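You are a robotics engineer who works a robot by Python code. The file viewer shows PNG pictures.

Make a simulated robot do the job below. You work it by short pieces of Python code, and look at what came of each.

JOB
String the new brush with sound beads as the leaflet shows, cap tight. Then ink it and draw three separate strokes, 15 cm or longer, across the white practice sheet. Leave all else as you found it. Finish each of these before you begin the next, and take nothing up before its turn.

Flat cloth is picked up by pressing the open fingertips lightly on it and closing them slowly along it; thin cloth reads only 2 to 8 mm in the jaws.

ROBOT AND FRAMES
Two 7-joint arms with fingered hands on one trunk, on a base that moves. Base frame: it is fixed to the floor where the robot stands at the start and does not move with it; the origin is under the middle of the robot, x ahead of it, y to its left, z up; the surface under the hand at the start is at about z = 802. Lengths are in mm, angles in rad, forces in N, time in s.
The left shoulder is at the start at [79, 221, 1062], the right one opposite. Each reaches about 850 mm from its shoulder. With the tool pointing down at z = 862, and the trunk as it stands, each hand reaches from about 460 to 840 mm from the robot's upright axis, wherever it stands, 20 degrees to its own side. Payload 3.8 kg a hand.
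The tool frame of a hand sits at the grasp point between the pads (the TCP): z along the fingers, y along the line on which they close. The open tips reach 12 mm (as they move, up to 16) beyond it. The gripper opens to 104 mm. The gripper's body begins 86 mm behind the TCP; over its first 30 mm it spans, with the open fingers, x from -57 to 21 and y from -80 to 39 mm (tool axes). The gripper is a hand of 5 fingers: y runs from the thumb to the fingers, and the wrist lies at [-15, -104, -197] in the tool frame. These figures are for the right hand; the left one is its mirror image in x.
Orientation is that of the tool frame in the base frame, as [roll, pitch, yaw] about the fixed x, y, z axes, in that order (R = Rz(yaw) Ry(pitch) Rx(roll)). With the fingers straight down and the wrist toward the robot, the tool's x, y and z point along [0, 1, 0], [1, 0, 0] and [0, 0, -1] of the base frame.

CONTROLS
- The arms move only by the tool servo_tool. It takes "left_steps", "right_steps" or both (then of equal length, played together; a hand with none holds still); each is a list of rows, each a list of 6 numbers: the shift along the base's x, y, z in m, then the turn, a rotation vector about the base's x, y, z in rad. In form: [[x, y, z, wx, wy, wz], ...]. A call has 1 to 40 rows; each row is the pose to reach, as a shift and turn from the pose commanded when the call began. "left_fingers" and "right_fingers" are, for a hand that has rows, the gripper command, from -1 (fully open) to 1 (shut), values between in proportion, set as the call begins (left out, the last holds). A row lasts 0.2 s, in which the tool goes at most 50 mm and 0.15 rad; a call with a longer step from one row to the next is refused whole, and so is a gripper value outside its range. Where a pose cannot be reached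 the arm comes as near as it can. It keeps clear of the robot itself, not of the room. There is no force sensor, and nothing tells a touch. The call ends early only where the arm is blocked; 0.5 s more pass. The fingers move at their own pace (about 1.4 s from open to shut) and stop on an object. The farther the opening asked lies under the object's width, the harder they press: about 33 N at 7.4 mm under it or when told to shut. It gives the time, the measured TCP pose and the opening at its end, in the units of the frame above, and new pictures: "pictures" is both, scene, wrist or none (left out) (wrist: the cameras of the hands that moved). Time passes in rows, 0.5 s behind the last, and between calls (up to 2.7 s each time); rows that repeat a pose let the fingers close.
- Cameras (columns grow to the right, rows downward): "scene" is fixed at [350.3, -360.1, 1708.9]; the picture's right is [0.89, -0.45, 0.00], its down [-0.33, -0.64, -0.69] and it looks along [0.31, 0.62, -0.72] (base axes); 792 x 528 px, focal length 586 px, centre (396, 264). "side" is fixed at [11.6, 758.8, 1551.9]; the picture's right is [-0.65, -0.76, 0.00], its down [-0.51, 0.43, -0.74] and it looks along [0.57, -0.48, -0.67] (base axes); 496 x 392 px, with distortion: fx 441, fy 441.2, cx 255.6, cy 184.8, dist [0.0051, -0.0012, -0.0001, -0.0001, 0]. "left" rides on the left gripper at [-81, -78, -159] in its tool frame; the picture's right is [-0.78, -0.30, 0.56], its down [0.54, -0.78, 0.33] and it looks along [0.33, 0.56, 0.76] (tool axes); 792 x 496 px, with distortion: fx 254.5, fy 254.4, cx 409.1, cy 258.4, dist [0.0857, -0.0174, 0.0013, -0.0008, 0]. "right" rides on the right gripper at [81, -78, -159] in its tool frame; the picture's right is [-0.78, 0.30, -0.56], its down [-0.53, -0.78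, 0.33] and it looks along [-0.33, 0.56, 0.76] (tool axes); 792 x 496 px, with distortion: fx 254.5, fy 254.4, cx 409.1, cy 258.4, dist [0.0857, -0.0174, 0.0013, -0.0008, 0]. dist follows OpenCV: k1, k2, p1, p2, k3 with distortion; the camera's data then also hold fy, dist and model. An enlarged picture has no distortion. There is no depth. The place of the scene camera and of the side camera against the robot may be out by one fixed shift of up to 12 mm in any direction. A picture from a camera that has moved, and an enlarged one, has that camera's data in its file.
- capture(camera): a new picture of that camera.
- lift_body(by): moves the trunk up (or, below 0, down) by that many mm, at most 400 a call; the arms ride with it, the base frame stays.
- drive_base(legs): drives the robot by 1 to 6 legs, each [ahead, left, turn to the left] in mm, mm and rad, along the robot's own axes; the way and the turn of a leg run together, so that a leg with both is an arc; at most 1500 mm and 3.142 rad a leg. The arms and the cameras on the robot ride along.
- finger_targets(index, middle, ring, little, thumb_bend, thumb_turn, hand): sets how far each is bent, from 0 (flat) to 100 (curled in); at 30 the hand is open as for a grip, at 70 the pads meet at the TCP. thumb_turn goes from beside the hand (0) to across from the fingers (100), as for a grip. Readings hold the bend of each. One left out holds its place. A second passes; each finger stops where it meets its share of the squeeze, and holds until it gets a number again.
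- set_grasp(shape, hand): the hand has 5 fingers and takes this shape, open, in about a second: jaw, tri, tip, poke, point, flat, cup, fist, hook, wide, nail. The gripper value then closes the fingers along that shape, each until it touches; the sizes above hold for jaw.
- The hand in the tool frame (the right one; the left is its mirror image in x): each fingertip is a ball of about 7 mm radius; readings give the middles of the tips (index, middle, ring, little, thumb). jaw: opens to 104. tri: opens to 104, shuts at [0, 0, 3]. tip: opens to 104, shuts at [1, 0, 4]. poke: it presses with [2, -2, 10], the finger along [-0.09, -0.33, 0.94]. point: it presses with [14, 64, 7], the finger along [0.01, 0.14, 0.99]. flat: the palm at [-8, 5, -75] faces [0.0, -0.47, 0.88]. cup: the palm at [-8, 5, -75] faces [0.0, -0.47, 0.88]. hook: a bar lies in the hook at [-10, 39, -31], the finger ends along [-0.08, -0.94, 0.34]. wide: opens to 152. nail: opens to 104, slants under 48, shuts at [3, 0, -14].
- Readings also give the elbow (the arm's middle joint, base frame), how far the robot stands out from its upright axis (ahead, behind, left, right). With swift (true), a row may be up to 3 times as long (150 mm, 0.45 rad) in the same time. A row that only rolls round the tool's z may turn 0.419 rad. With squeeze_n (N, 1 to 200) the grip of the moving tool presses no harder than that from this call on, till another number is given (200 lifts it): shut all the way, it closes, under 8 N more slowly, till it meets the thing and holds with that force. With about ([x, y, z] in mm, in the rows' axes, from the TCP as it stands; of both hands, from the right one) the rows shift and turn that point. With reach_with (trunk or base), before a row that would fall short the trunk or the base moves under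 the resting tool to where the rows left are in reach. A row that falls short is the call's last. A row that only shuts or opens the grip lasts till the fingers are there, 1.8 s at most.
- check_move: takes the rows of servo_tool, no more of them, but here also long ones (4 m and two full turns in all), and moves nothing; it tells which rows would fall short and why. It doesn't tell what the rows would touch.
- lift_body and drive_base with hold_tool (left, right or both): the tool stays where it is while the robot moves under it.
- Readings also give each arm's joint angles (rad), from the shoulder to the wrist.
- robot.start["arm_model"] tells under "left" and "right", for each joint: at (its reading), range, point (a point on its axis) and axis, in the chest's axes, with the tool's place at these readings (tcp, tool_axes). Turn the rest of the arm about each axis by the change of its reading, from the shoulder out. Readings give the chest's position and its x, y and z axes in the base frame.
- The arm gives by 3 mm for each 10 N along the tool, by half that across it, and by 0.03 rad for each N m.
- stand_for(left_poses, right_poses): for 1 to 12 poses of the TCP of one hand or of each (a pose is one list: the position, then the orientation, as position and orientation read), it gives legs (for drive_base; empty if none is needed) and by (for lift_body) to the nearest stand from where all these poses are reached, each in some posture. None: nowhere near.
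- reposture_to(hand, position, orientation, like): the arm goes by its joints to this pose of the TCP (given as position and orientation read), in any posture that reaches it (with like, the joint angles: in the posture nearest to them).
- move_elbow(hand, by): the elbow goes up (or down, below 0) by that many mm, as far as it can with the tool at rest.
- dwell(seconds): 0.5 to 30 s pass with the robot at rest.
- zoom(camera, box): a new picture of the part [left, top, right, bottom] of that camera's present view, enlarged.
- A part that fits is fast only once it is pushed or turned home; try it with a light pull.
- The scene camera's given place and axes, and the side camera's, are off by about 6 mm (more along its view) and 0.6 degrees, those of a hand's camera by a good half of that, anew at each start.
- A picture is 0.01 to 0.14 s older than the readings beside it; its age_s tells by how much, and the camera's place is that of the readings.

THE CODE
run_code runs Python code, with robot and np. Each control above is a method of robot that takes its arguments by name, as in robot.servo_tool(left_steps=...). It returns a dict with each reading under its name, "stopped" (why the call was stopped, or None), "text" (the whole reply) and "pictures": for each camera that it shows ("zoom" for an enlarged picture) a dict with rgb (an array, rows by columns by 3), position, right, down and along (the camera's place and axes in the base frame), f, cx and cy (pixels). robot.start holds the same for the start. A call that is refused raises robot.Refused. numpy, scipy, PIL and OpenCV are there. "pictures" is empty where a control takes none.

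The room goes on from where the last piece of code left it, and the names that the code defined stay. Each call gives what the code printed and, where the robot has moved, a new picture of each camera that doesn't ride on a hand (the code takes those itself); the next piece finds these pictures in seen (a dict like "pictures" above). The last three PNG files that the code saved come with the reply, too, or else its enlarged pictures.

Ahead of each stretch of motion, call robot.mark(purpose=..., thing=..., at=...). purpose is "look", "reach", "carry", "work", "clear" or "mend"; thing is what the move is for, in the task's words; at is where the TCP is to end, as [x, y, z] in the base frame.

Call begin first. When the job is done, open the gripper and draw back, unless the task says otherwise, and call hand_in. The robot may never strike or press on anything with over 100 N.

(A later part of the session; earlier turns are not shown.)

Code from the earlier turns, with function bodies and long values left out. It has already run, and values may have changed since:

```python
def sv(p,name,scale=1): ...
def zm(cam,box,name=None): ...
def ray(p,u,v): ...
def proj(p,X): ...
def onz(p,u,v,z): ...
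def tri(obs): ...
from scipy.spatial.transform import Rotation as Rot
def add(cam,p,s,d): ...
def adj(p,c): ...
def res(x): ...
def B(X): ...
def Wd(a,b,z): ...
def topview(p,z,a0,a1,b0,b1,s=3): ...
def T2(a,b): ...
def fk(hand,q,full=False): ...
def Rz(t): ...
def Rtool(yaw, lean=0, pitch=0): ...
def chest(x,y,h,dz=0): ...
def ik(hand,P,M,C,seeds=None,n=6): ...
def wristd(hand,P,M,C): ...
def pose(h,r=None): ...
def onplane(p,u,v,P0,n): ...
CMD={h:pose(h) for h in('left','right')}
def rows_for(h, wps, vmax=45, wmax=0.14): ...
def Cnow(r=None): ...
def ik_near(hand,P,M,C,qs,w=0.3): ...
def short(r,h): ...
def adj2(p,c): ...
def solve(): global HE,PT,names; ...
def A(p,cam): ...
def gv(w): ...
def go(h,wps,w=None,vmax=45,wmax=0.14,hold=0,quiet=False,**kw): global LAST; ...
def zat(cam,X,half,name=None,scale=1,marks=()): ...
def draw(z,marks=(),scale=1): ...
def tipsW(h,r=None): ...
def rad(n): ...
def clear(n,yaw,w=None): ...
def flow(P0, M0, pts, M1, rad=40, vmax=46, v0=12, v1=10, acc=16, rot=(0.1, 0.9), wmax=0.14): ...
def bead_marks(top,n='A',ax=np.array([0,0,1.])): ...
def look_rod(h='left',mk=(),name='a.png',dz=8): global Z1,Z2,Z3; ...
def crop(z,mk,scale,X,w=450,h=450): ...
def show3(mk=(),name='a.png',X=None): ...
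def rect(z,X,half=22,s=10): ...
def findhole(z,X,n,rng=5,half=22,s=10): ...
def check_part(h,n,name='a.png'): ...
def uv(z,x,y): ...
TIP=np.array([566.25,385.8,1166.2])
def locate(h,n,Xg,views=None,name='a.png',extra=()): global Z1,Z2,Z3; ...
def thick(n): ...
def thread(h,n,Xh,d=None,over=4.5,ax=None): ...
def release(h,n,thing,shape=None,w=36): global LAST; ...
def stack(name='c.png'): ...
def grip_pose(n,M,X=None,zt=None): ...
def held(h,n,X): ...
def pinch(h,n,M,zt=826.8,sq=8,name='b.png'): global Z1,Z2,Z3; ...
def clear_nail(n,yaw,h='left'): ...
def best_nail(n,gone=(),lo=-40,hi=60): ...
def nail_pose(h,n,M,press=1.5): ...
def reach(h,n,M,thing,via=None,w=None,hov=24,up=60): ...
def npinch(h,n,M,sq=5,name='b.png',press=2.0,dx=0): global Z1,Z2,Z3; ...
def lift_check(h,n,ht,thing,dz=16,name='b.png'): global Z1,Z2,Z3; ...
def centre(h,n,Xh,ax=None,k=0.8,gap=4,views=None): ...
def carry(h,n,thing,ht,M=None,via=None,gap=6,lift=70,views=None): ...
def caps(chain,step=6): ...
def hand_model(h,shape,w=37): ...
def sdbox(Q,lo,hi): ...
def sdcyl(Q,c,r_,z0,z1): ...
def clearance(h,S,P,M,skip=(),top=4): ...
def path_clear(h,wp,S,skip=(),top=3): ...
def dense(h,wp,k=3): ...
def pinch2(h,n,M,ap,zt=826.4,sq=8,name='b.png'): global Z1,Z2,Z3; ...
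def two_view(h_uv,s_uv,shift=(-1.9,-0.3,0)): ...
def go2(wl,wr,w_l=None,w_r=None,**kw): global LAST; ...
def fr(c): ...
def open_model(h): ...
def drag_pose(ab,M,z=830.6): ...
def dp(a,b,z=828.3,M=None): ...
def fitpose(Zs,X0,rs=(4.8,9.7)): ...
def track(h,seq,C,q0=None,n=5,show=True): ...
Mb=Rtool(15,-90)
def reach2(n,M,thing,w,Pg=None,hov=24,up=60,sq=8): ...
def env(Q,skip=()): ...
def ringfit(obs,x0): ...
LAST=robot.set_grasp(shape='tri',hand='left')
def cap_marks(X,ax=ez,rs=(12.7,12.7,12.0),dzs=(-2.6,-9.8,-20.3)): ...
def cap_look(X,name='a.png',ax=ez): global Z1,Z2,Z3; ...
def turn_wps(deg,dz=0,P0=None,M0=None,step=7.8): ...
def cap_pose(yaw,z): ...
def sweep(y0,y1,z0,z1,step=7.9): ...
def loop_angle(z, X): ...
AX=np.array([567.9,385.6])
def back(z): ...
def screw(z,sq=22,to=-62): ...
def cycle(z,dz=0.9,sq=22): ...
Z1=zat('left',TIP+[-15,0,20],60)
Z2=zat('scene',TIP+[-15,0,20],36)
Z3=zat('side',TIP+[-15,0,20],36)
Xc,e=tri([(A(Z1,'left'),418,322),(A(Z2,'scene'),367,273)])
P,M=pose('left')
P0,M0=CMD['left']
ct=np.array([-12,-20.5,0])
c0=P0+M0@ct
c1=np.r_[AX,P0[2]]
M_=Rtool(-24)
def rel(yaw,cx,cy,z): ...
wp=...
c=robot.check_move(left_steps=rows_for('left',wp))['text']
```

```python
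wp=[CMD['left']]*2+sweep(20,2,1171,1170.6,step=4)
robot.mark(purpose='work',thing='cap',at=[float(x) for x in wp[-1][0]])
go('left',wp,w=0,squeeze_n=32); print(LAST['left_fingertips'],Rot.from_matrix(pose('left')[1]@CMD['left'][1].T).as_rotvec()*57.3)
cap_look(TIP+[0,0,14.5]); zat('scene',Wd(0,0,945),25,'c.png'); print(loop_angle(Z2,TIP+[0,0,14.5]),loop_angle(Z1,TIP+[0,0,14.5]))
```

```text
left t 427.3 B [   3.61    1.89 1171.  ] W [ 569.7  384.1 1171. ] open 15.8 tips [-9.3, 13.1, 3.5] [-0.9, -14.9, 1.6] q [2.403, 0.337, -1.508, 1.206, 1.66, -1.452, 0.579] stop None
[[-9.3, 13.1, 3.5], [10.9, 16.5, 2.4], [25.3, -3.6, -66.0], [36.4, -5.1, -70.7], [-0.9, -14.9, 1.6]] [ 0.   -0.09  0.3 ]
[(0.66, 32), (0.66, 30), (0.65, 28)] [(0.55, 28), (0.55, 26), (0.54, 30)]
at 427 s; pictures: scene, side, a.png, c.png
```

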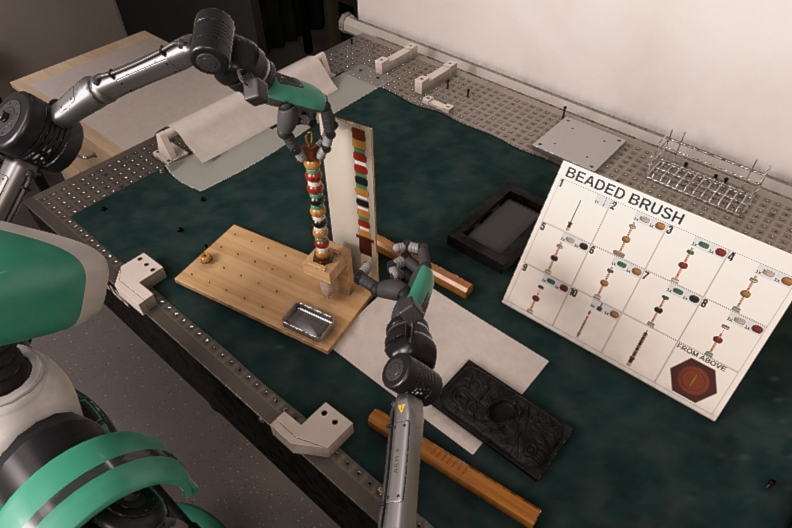

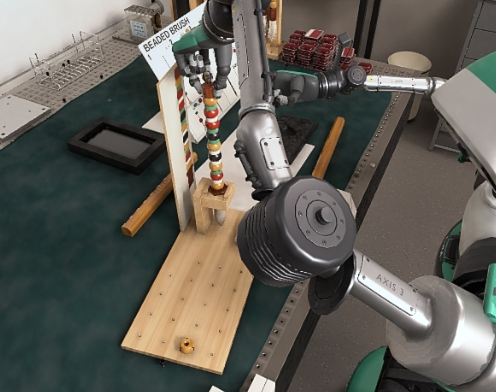

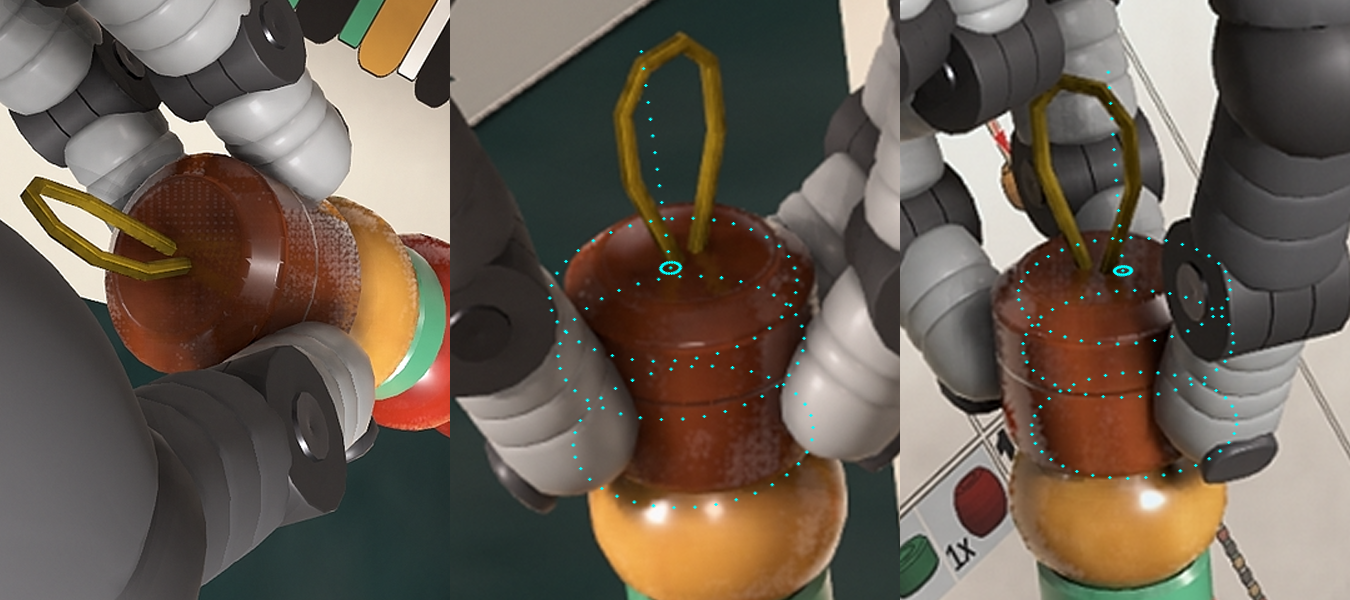

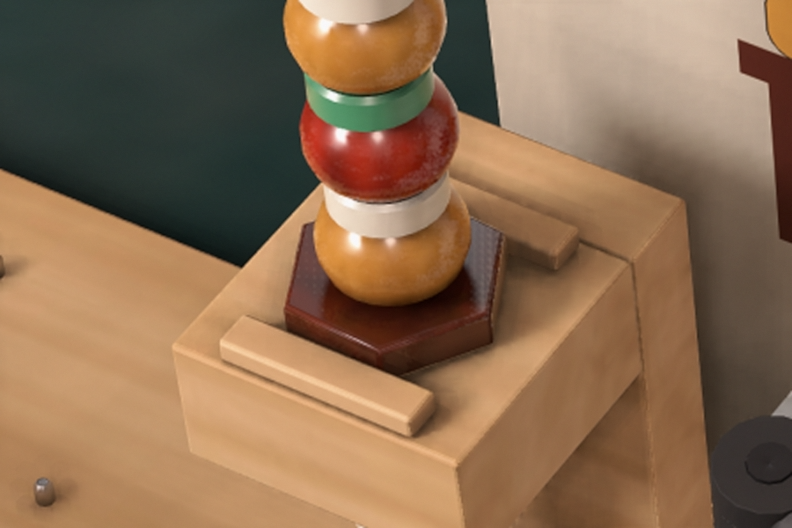

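```python
robot.mark(purpose='reach',thing='brush',at=[float(x) for x in Wd(0,0,1075.9)])
LAST=robot.set_grasp(shape='tri',hand='right'); short(LAST,'right'); print(LAST['right_fingertips'],LAST['left_fingertips'])
cap_look(TIP+[0,0,14.5],'b.png')
Xb=Wd(0,0,1075.9); Z2=zat('scene',Xb,30); Z3=zat('side',Xb,30)
sv(np.hstack([crop(Z2,[('ball',Xb,13.1)],1.6,Xb),crop(Z3,[('ball',Xb,13.1)],2.2,Xb)]),'a.png')
```

```text
right t 428.2 B [ 153.33  -57.3  1074.  ] W [ 605.8  227.2 1074. ] open 93.8 tips [8.7, 56.8, 2.8] [1.6, -58.4, 1.8] q [1.03, 1.325, -0.721, 2.033, -0.822, 0.227, -2.426] stop None
[[8.7, 56.8, 2.8], [-9.1, 54.5, 5.2], [-25.3, -7.3, -55.7], [-37.2, -7.2, -61.8], [1.6, -58.4, 1.8]] [[-3.2, -0.5, -0.6], [6.3, 9.7, 3.6], [25.3, -3.6, -66.0], [36.4, -5.1, -70.7], [3.5, 4.8, -4.5]]
at 429 s; pictures: scene, side, b.png, a.png
```

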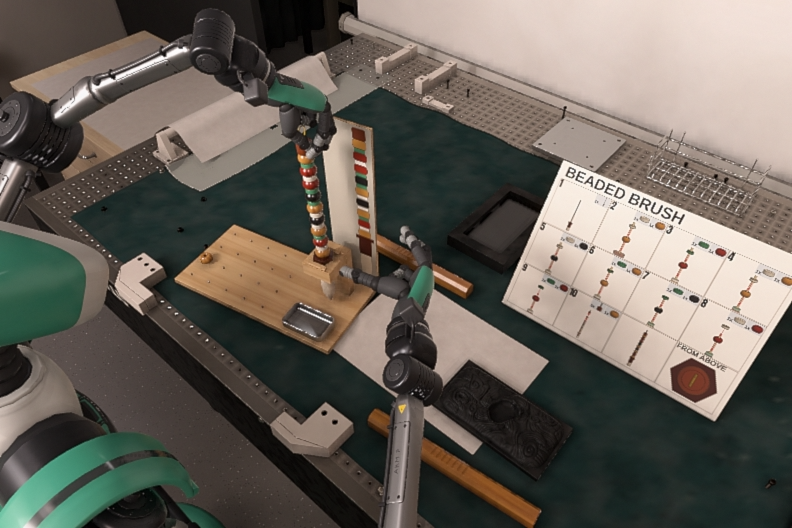

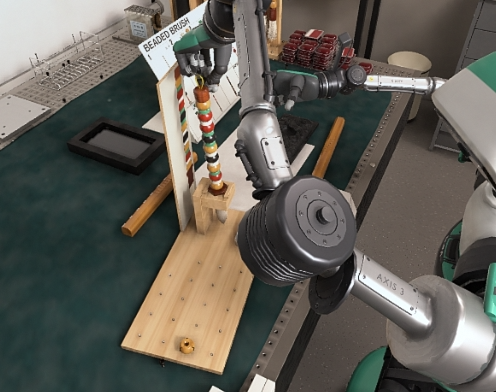

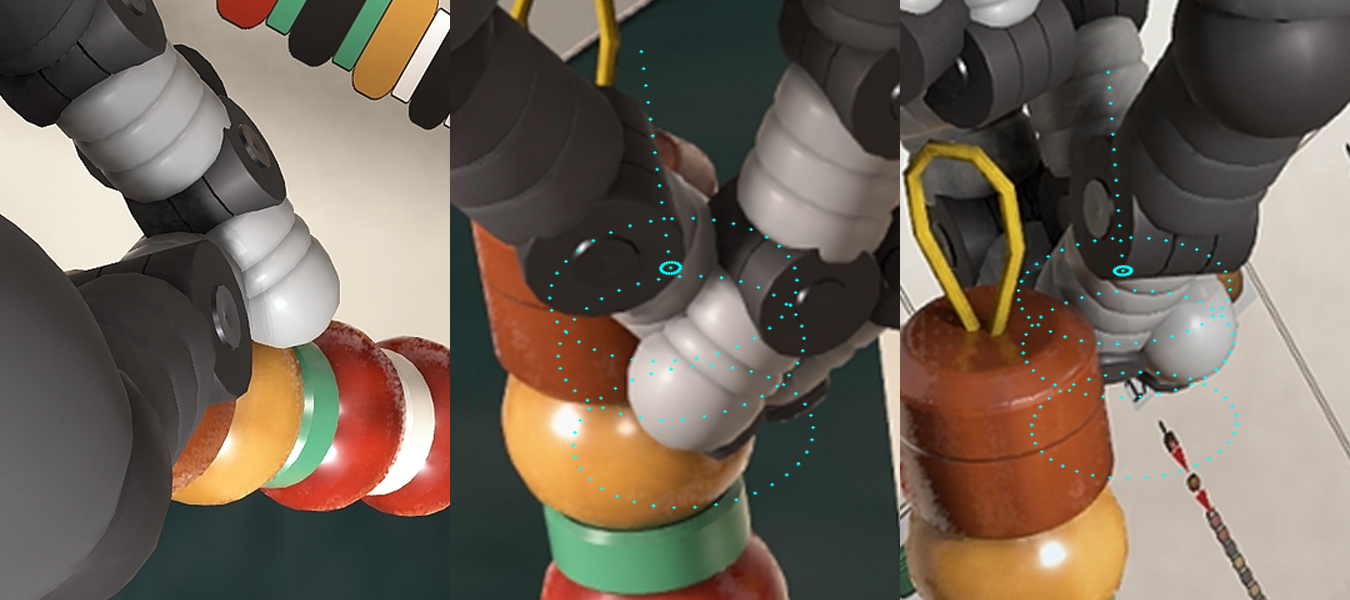

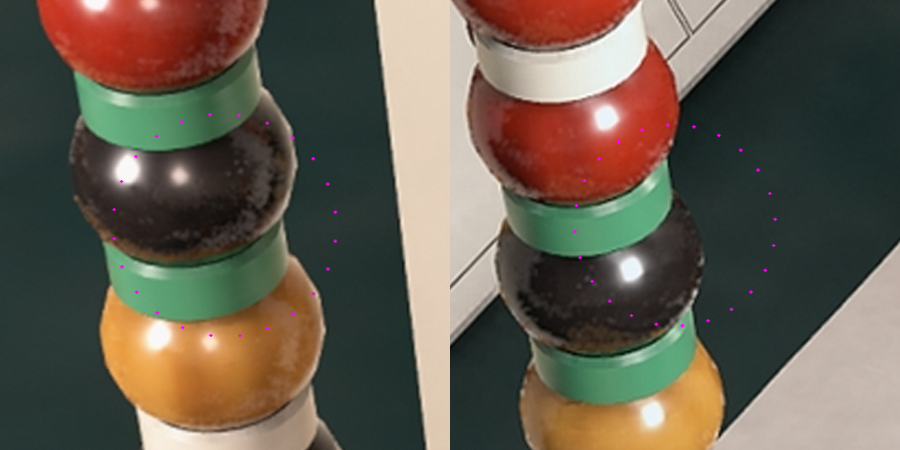

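```python
P0,M0=CMD['left']
Xc,e=tri([(A(Z3,'side'),*proj(A(Z3,'side'),Xb)),(A(Z2,'scene'),*proj(A(Z2,'scene'),Xb))])
ct=np.array([24.5,-4.3,0]); c0=P0+M0@ct; c1=np.r_[AX,P0[2]+5]
wp=[(c0+(c1-c0)*t-M0@ct,M0,50) for t in (0.1,0.3,0.55,0.8,1.0)]+[rel(3,29,-3,1179)]
robot.mark(purpose='mend',thing='brush',at=[float(x) for x in wp[-1][0]])
go('left',wp,squeeze_n=20)
cap_look(TIP+[0,0,14.5]); zat('scene',Wd(0,0,945),25,'c.png'); print(loop_angle(Z2,TIP+[0,0,14.5]))
```

```text
left t 430.2 B [  27.27  -10.99 1178.4 ] W [ 572.5  357.3 1178.4] open 0.1 tips [-8.2, -1.0, 1.3] [-0.7, 10.5, -5.2] q [2.419, 0.258, -1.497, 1.154, 1.653, -1.475, 0.621] stop None
[(0.0, 178), (0.0, 176), (0.0, 174)]
at 430 s; pictures: scene, side, a.png, c.png
```

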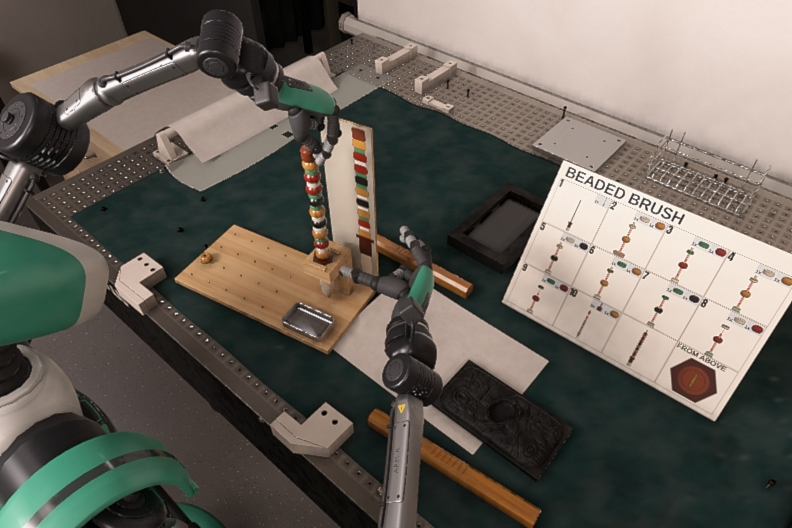

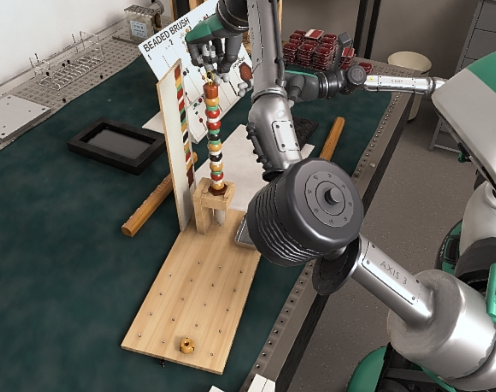

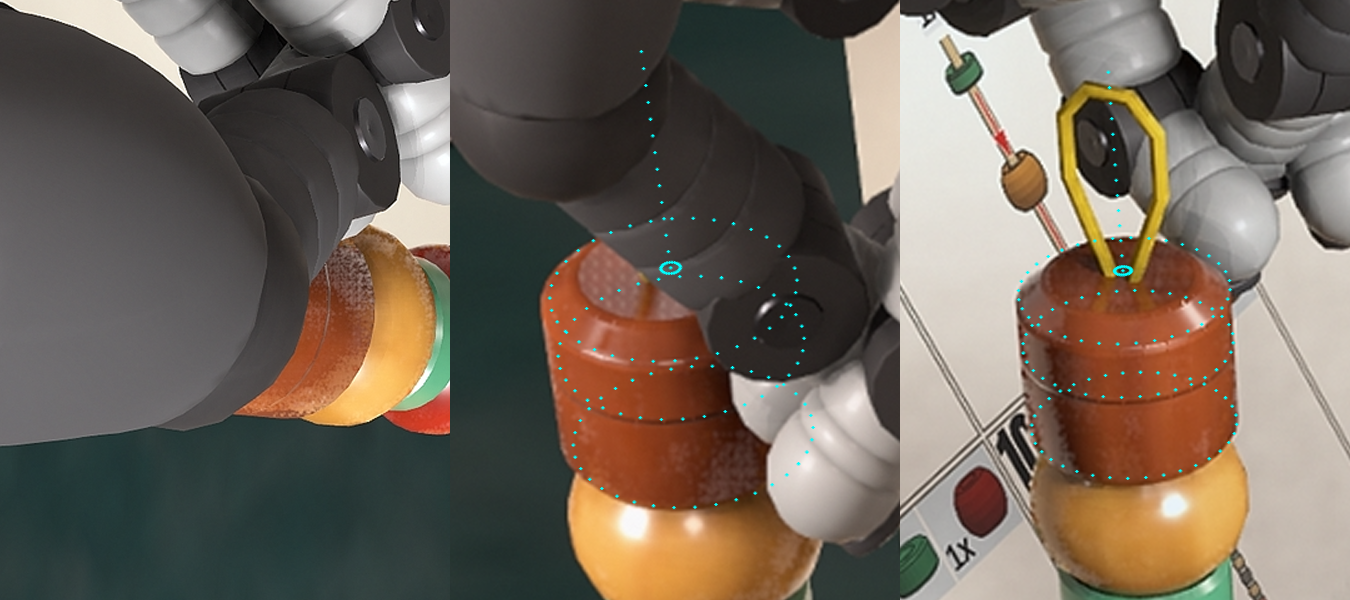

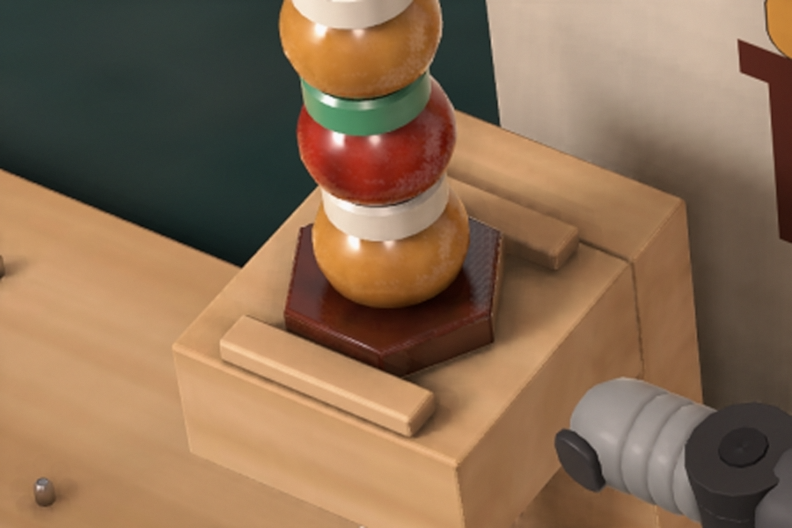

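```python
robot.mark(purpose='reach',thing='brush',at=[float(x) for x in Wd(-55,18,1080)])
LAST=robot.set_grasp(shape='hook',hand='right'); short(LAST,'right'); print(LAST['right_fingertips'],LAST['right_bend'])
P,M=pose('right'); X=P+M@np.array([0,10,-50.])
def plane_marks(P,M,x=0,ys=range(-60,81,20),zs=range(-100,21,20)): return [('pts',[P+M@np.array([x,y,z_],float) for y in ys for z_ in zs])]
mk=plane_marks(P,M,8)+[('ball',t,7) for t in tipsW('right')]
Z2=zat('scene',X,55); Z3=zat('side',X,45); Z4=zat('right',X,190)
sv(draw(Z2,mk,1.4),'a.png'); sv(draw(Z3,mk,2),'b.png'); sv(draw(Z4,mk,1.3),'c.png')
```

```text
right t 431.8 B [ 152.78  -57.04 1073.9 ] W [ 605.7  227.8 1073.9] open 40.0 tips [8.0, 35.5, -15.3] [46.7, 50.2, -41.5] q [1.03, 1.325, -0.721, 2.035, -0.822, 0.227, -2.426] stop None
[[8.0, 35.5, -15.3], [-9.4, 41.0, -7.5], [-28.2, 31.8, -15.3], [-47.7, 23.2, -29.1], [46.7, 50.2, -41.5]] [57.0, 48.0, 56.0, 64.0, 77.0, 15.0]
at 432 s; pictures: scene, side, a.png, b.png, c.png
```

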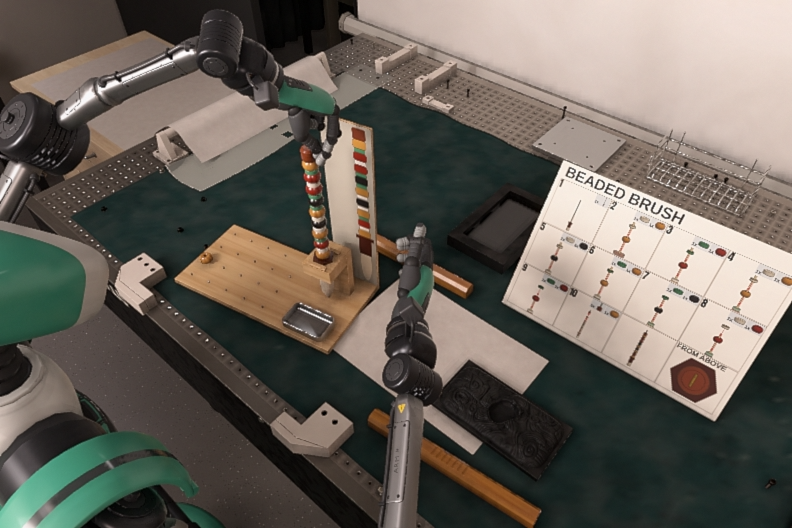

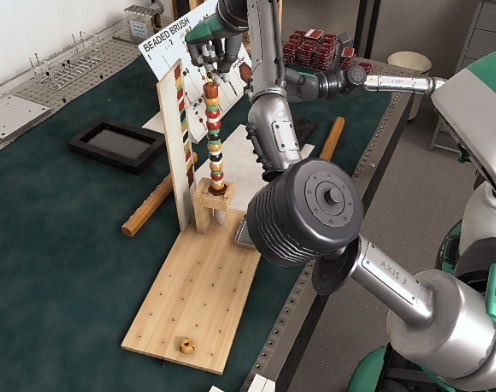

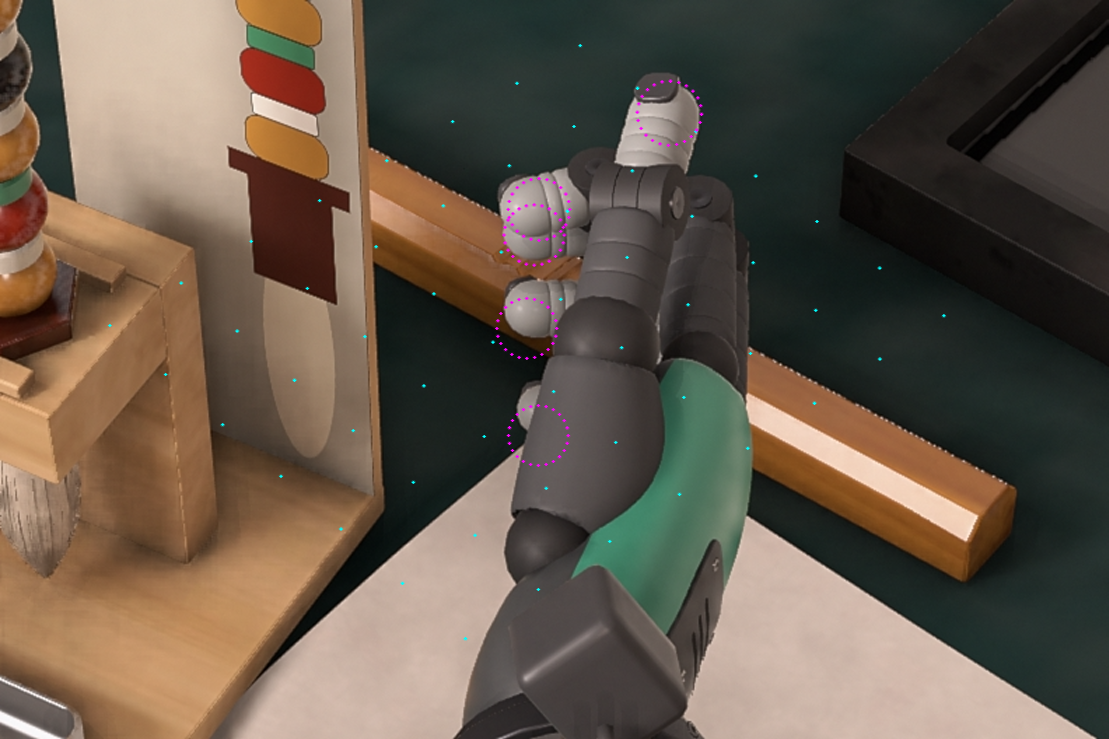

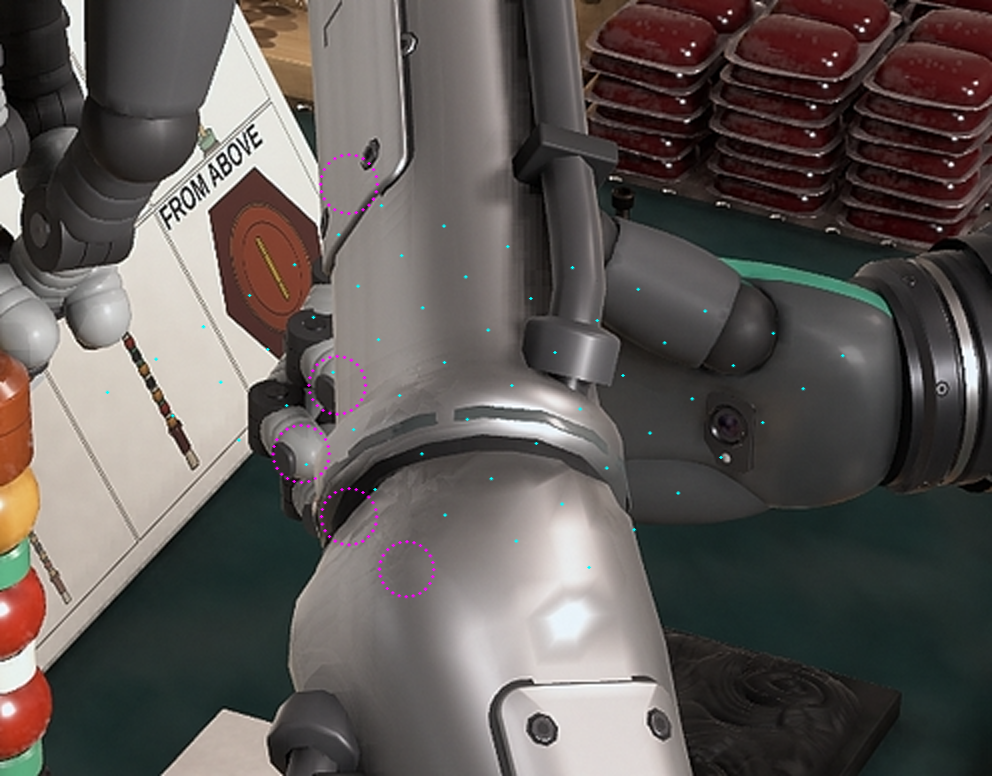

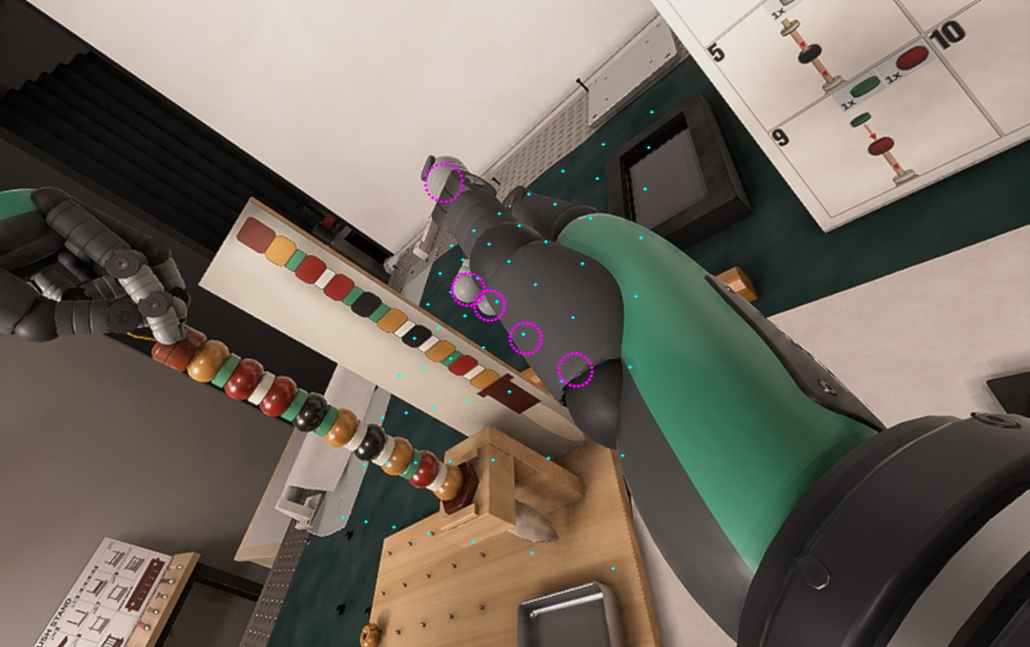

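```python
LAST=robot.set_grasp(shape='jaw',hand='right')
RODA=np.array([566.0,385.6])
def rpose(y,z,h=1081,M_=None):
    M_=Mb if M_ is None else M_
    return np.r_[RODA,h]-M_@np.array([0,y,z])
P0,M0=CMD['right']
wr=flow(P0,M0,[rpose(0,-15),rpose(5,-48)],Mb,rad=15,vmax=36,v0=12,v1=6,acc=9)
wl=[rel(3,30,-3,1180),rel(3,30,-3,1181),rel(4,30,-2,1181),rel(6,28,-1,1181),rel(12,21,-1,1181),rel(19,13,-1,1180),rel(25,6,-1,1178),rel(29,1.5,-1,1174),rel(30,0.8,-1,1171)]
print(len(wr),len(wl))
go2(wl,wr,w_l=48,w_r=54,squeeze_n=200); print(LAST['right_fingertips'],LAST['left_fingertips'])
P,M=pose('right'); X=np.r_[RODA,1070]
mk=[('ball',t,7) for t in tipsW('right')]
Z2=zat('scene',X,45); Z3=zat('side',X,40); Z4=zat('right',X,110)
sv(draw(Z2,mk,1.3),'a.png'); sv(draw(Z3,mk,2),'b.png'); sv(draw(Z4,mk+[('pts',[np.r_[RODA,k] for k in range(950,1180,5)])],1.3),'c.png')
```

```text
10 9
left t 435.6 B [   1.14    0.43 1170.8 ] W [ 567.1  385.3 1170.8] open 46.7 tips [-8.6, 31.4, 3.6] [-0.2, -32.4, 2.2] q [2.489, 0.229, -1.623, 1.173, 1.569, -1.606, 1.054] stop None
right t 435.6 B [ -45.84   11.88 1081.  ] W [ 549.9  430.5 1081. ] open 54.0 tips [6.0, 33.8, 3.9] [-0.1, -34.7, 2.9] q [1.223, 0.641, -0.895, 1.957, -2.543, 0.503, -1.012] stop None
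[[6.0, 33.8, 3.9], [-11.6, 33.9, 4.1], [-26.9, 33.7, -0.1], [-42.7, 37.4, -11.7], [-0.1, -34.7, 2.9]] [[-8.6, 31.4, 3.6], [8.5, 31.1, 3.2], [25.4, -6.9, -55.0], [36.1, -7.9, -62.4], [-0.2, -32.4, 2.2]]
at 436 s; pictures: scene, side, a.png, b.png, c.png
```

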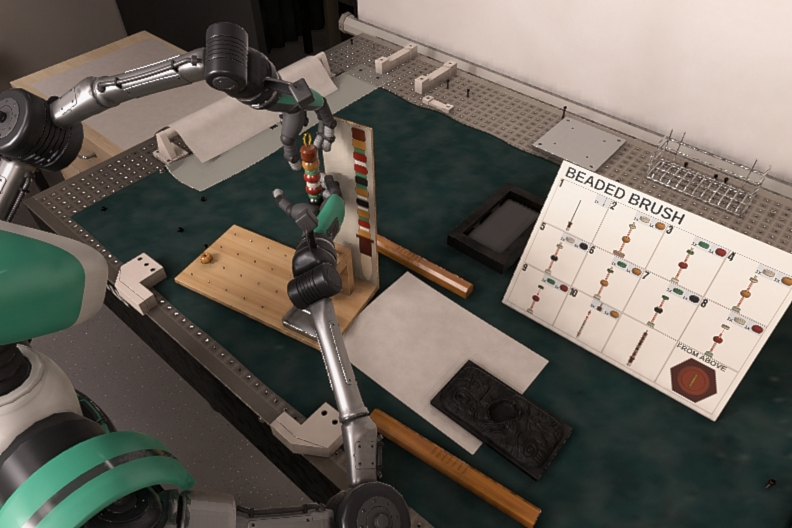

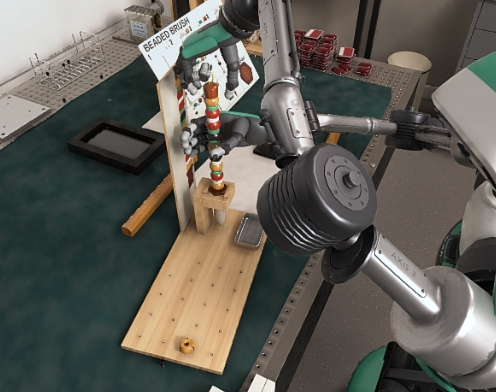

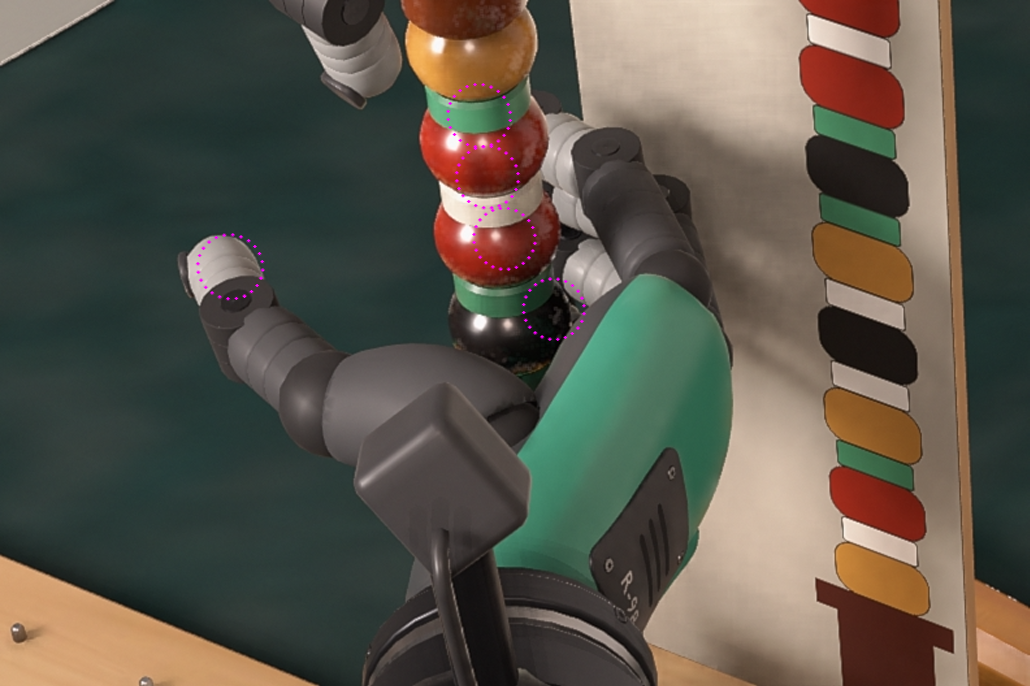

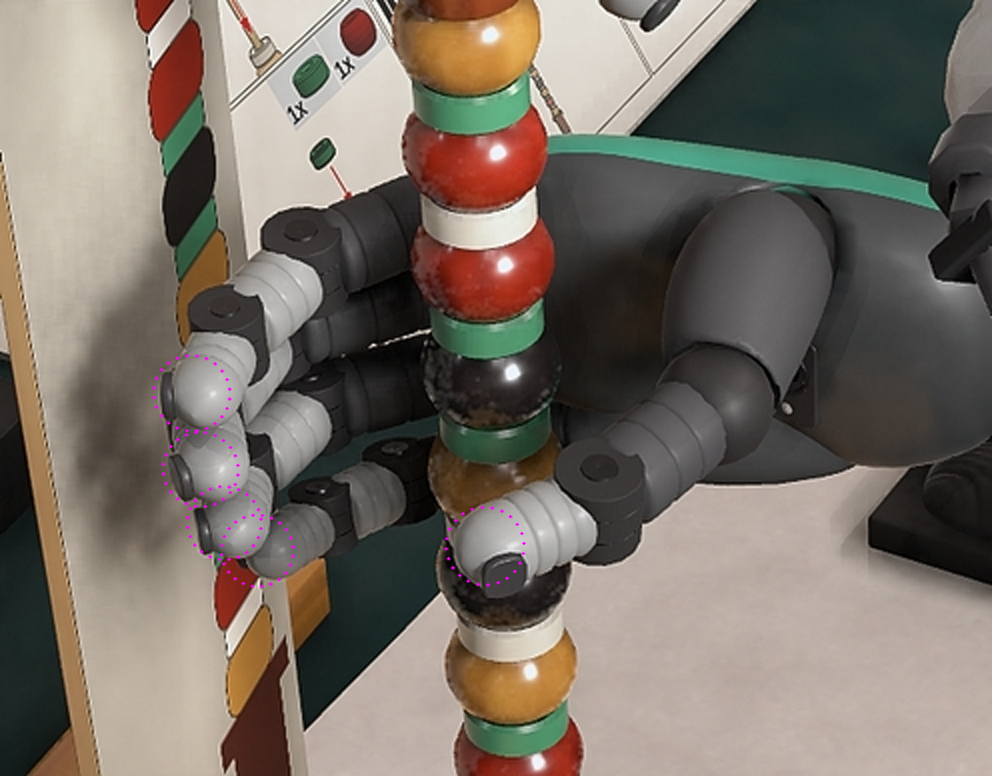

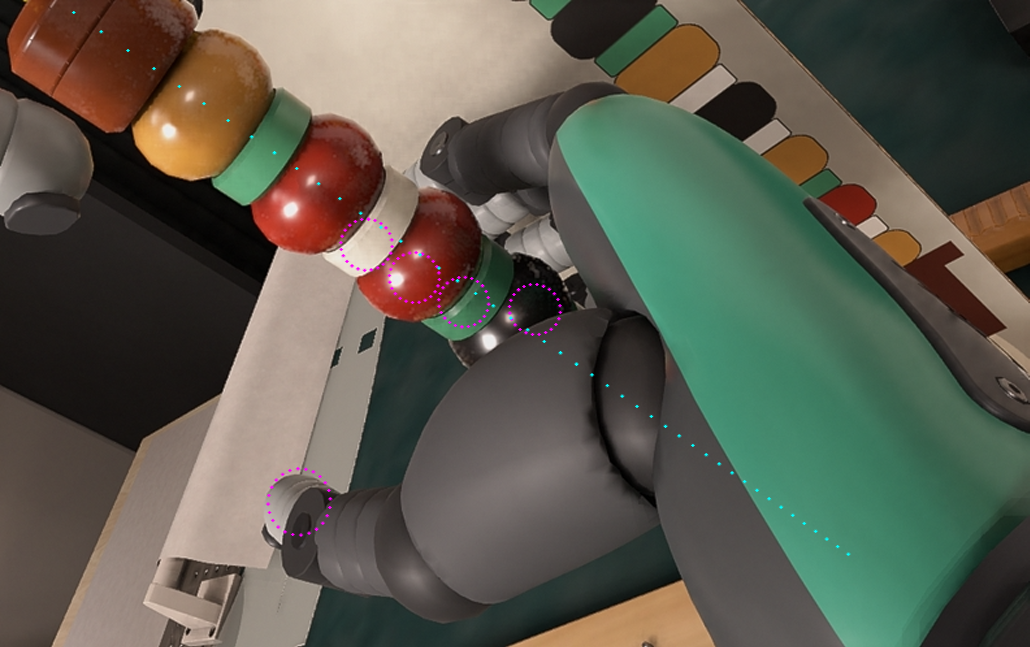

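```python
go('right',[(rpose(8,-56),Mb,4.5)],squeeze_n=26)
LAST=robot.finger_targets(index=100,middle=100,ring=100,little=100,hand='right'); short(LAST,'right'); print(LAST['right_fingertips'],LAST['right_bend'])
def brush_look():
    global Z2,Z3,Z4
    X=np.r_[RODA,1085]
    Z2=zat('scene',X,62); Z3=zat('side',X,58); Z4=zat('right',X,110)
    mk=[('pts',[np.r_[RODA,k] for k in range(950,1200,5)])]
    sv(draw(Z2,mk,1.3),'a.png'); sv(draw(Z3,mk,2),'b.png'); sv(draw(Z4,mk,1.3),'c.png')
brush_look()
```

```text
right t 436.5 B [ -55.75   11.77 1082.  ] W [ 544.2  438.6 1082. ] open 54.0 tips [6.0, 33.8, 3.9] [-0.1, -34.7, 2.9] q [1.243, 0.621, -0.909, 1.96, -2.58, 0.522, -0.976] stop None
right t 437.7 B [ -55.57   14.68 1081.1 ] W [ 546.7  440.1 1081.1] open 15.0 tips [4.9, -9.0, -10.4] [-0.1, -34.7, 2.9] q [1.25, 0.625, -0.918, 1.95, -2.566, 0.503, -0.99] stop None
[[4.9, -9.0, -10.4], [-10.3, -6.6, -13.5], [-24.5, -6.8, -15.9], [-37.4, -2.1, -19.6], [-0.1, -34.7, 2.9]] [78.0, 79.0, 78.0, 76.0, 55.0, 100.0]
at 438 s; pictures: scene, side, a.png, b.png, c.png
```

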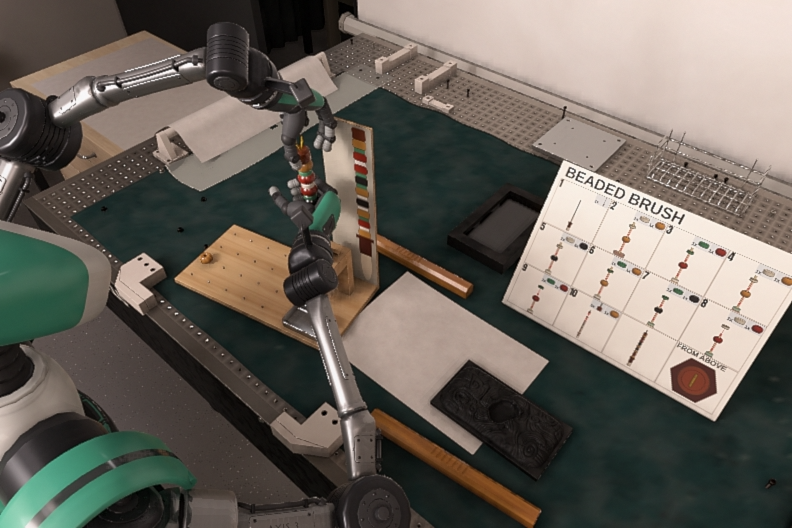

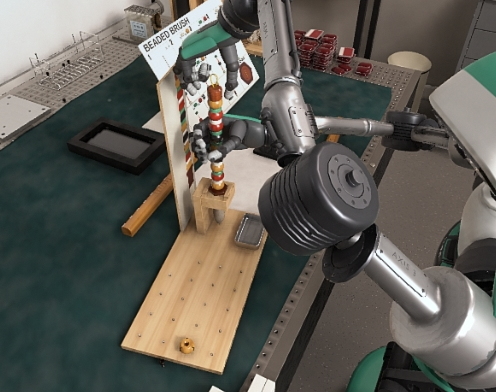

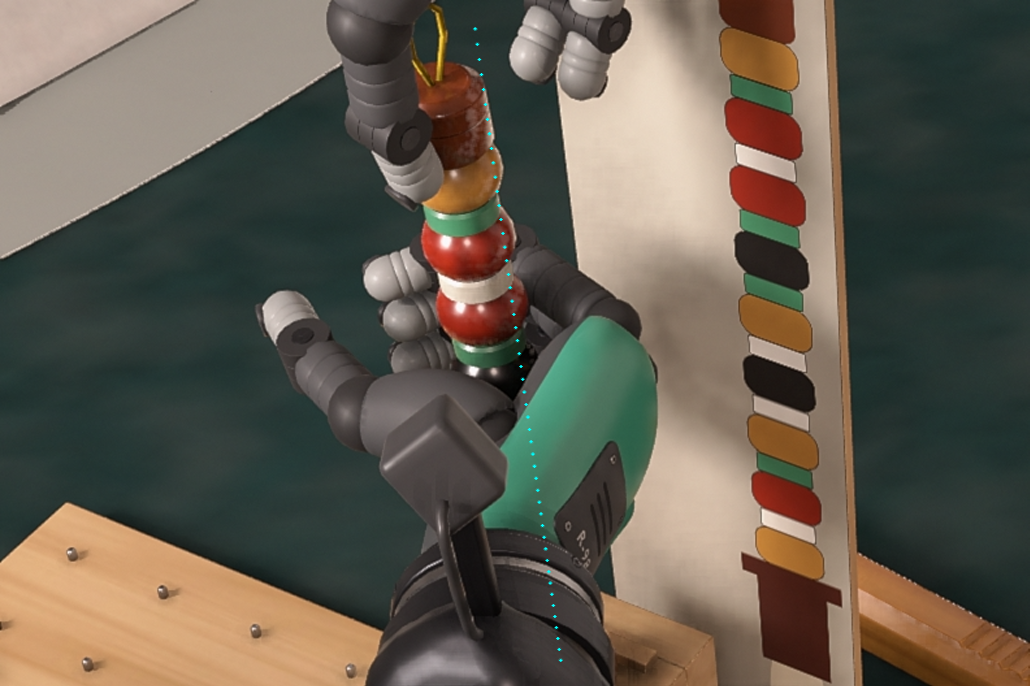

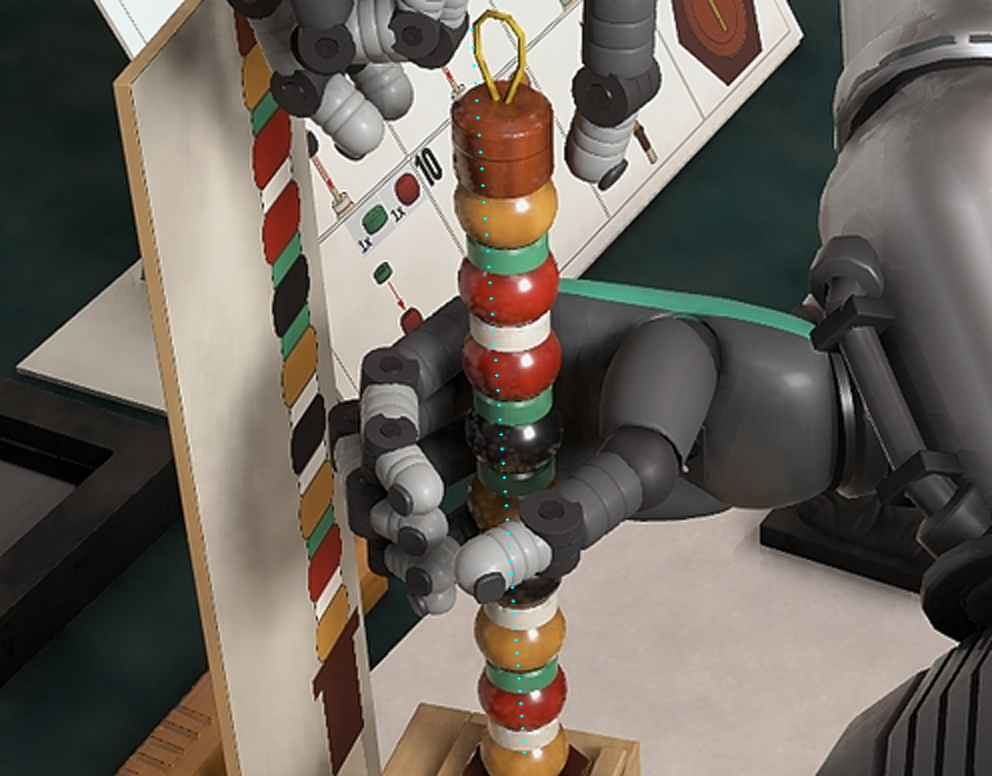

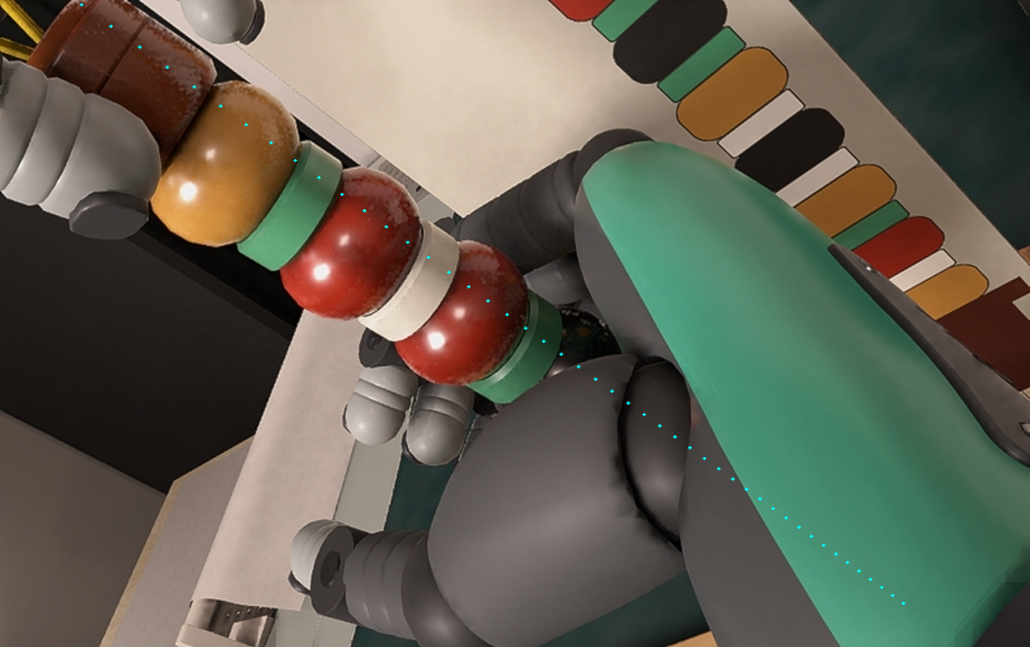

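```python
go('right',[(rpose(1,-56),Mb,3)],hold=3); print(LAST['right_fingertips'],LAST['right_bend'])
brush_look()
```

```text
right t 439.4 B [ -53.88   19.95 1081.5 ] W [ 552.   441.7 1081.5] open 27.3 tips [4.4, -16.7, -34.8] [-0.1, -34.7, 2.9] q [1.269, 0.625, -0.929, 1.925, -2.548, 0.487, -1.011] stop None
[[4.4, -16.7, -34.8], [-8.9, -17.1, -46.5], [-22.2, -21.3, -51.2], [-35.1, -22.2, -46.8], [-0.1, -34.7, 2.9]] [89.0, 94.0, 94.0, 90.0, 42.0, 100.0]
at 440 s; pictures: scene, side, a.png, b.png, c.png
```

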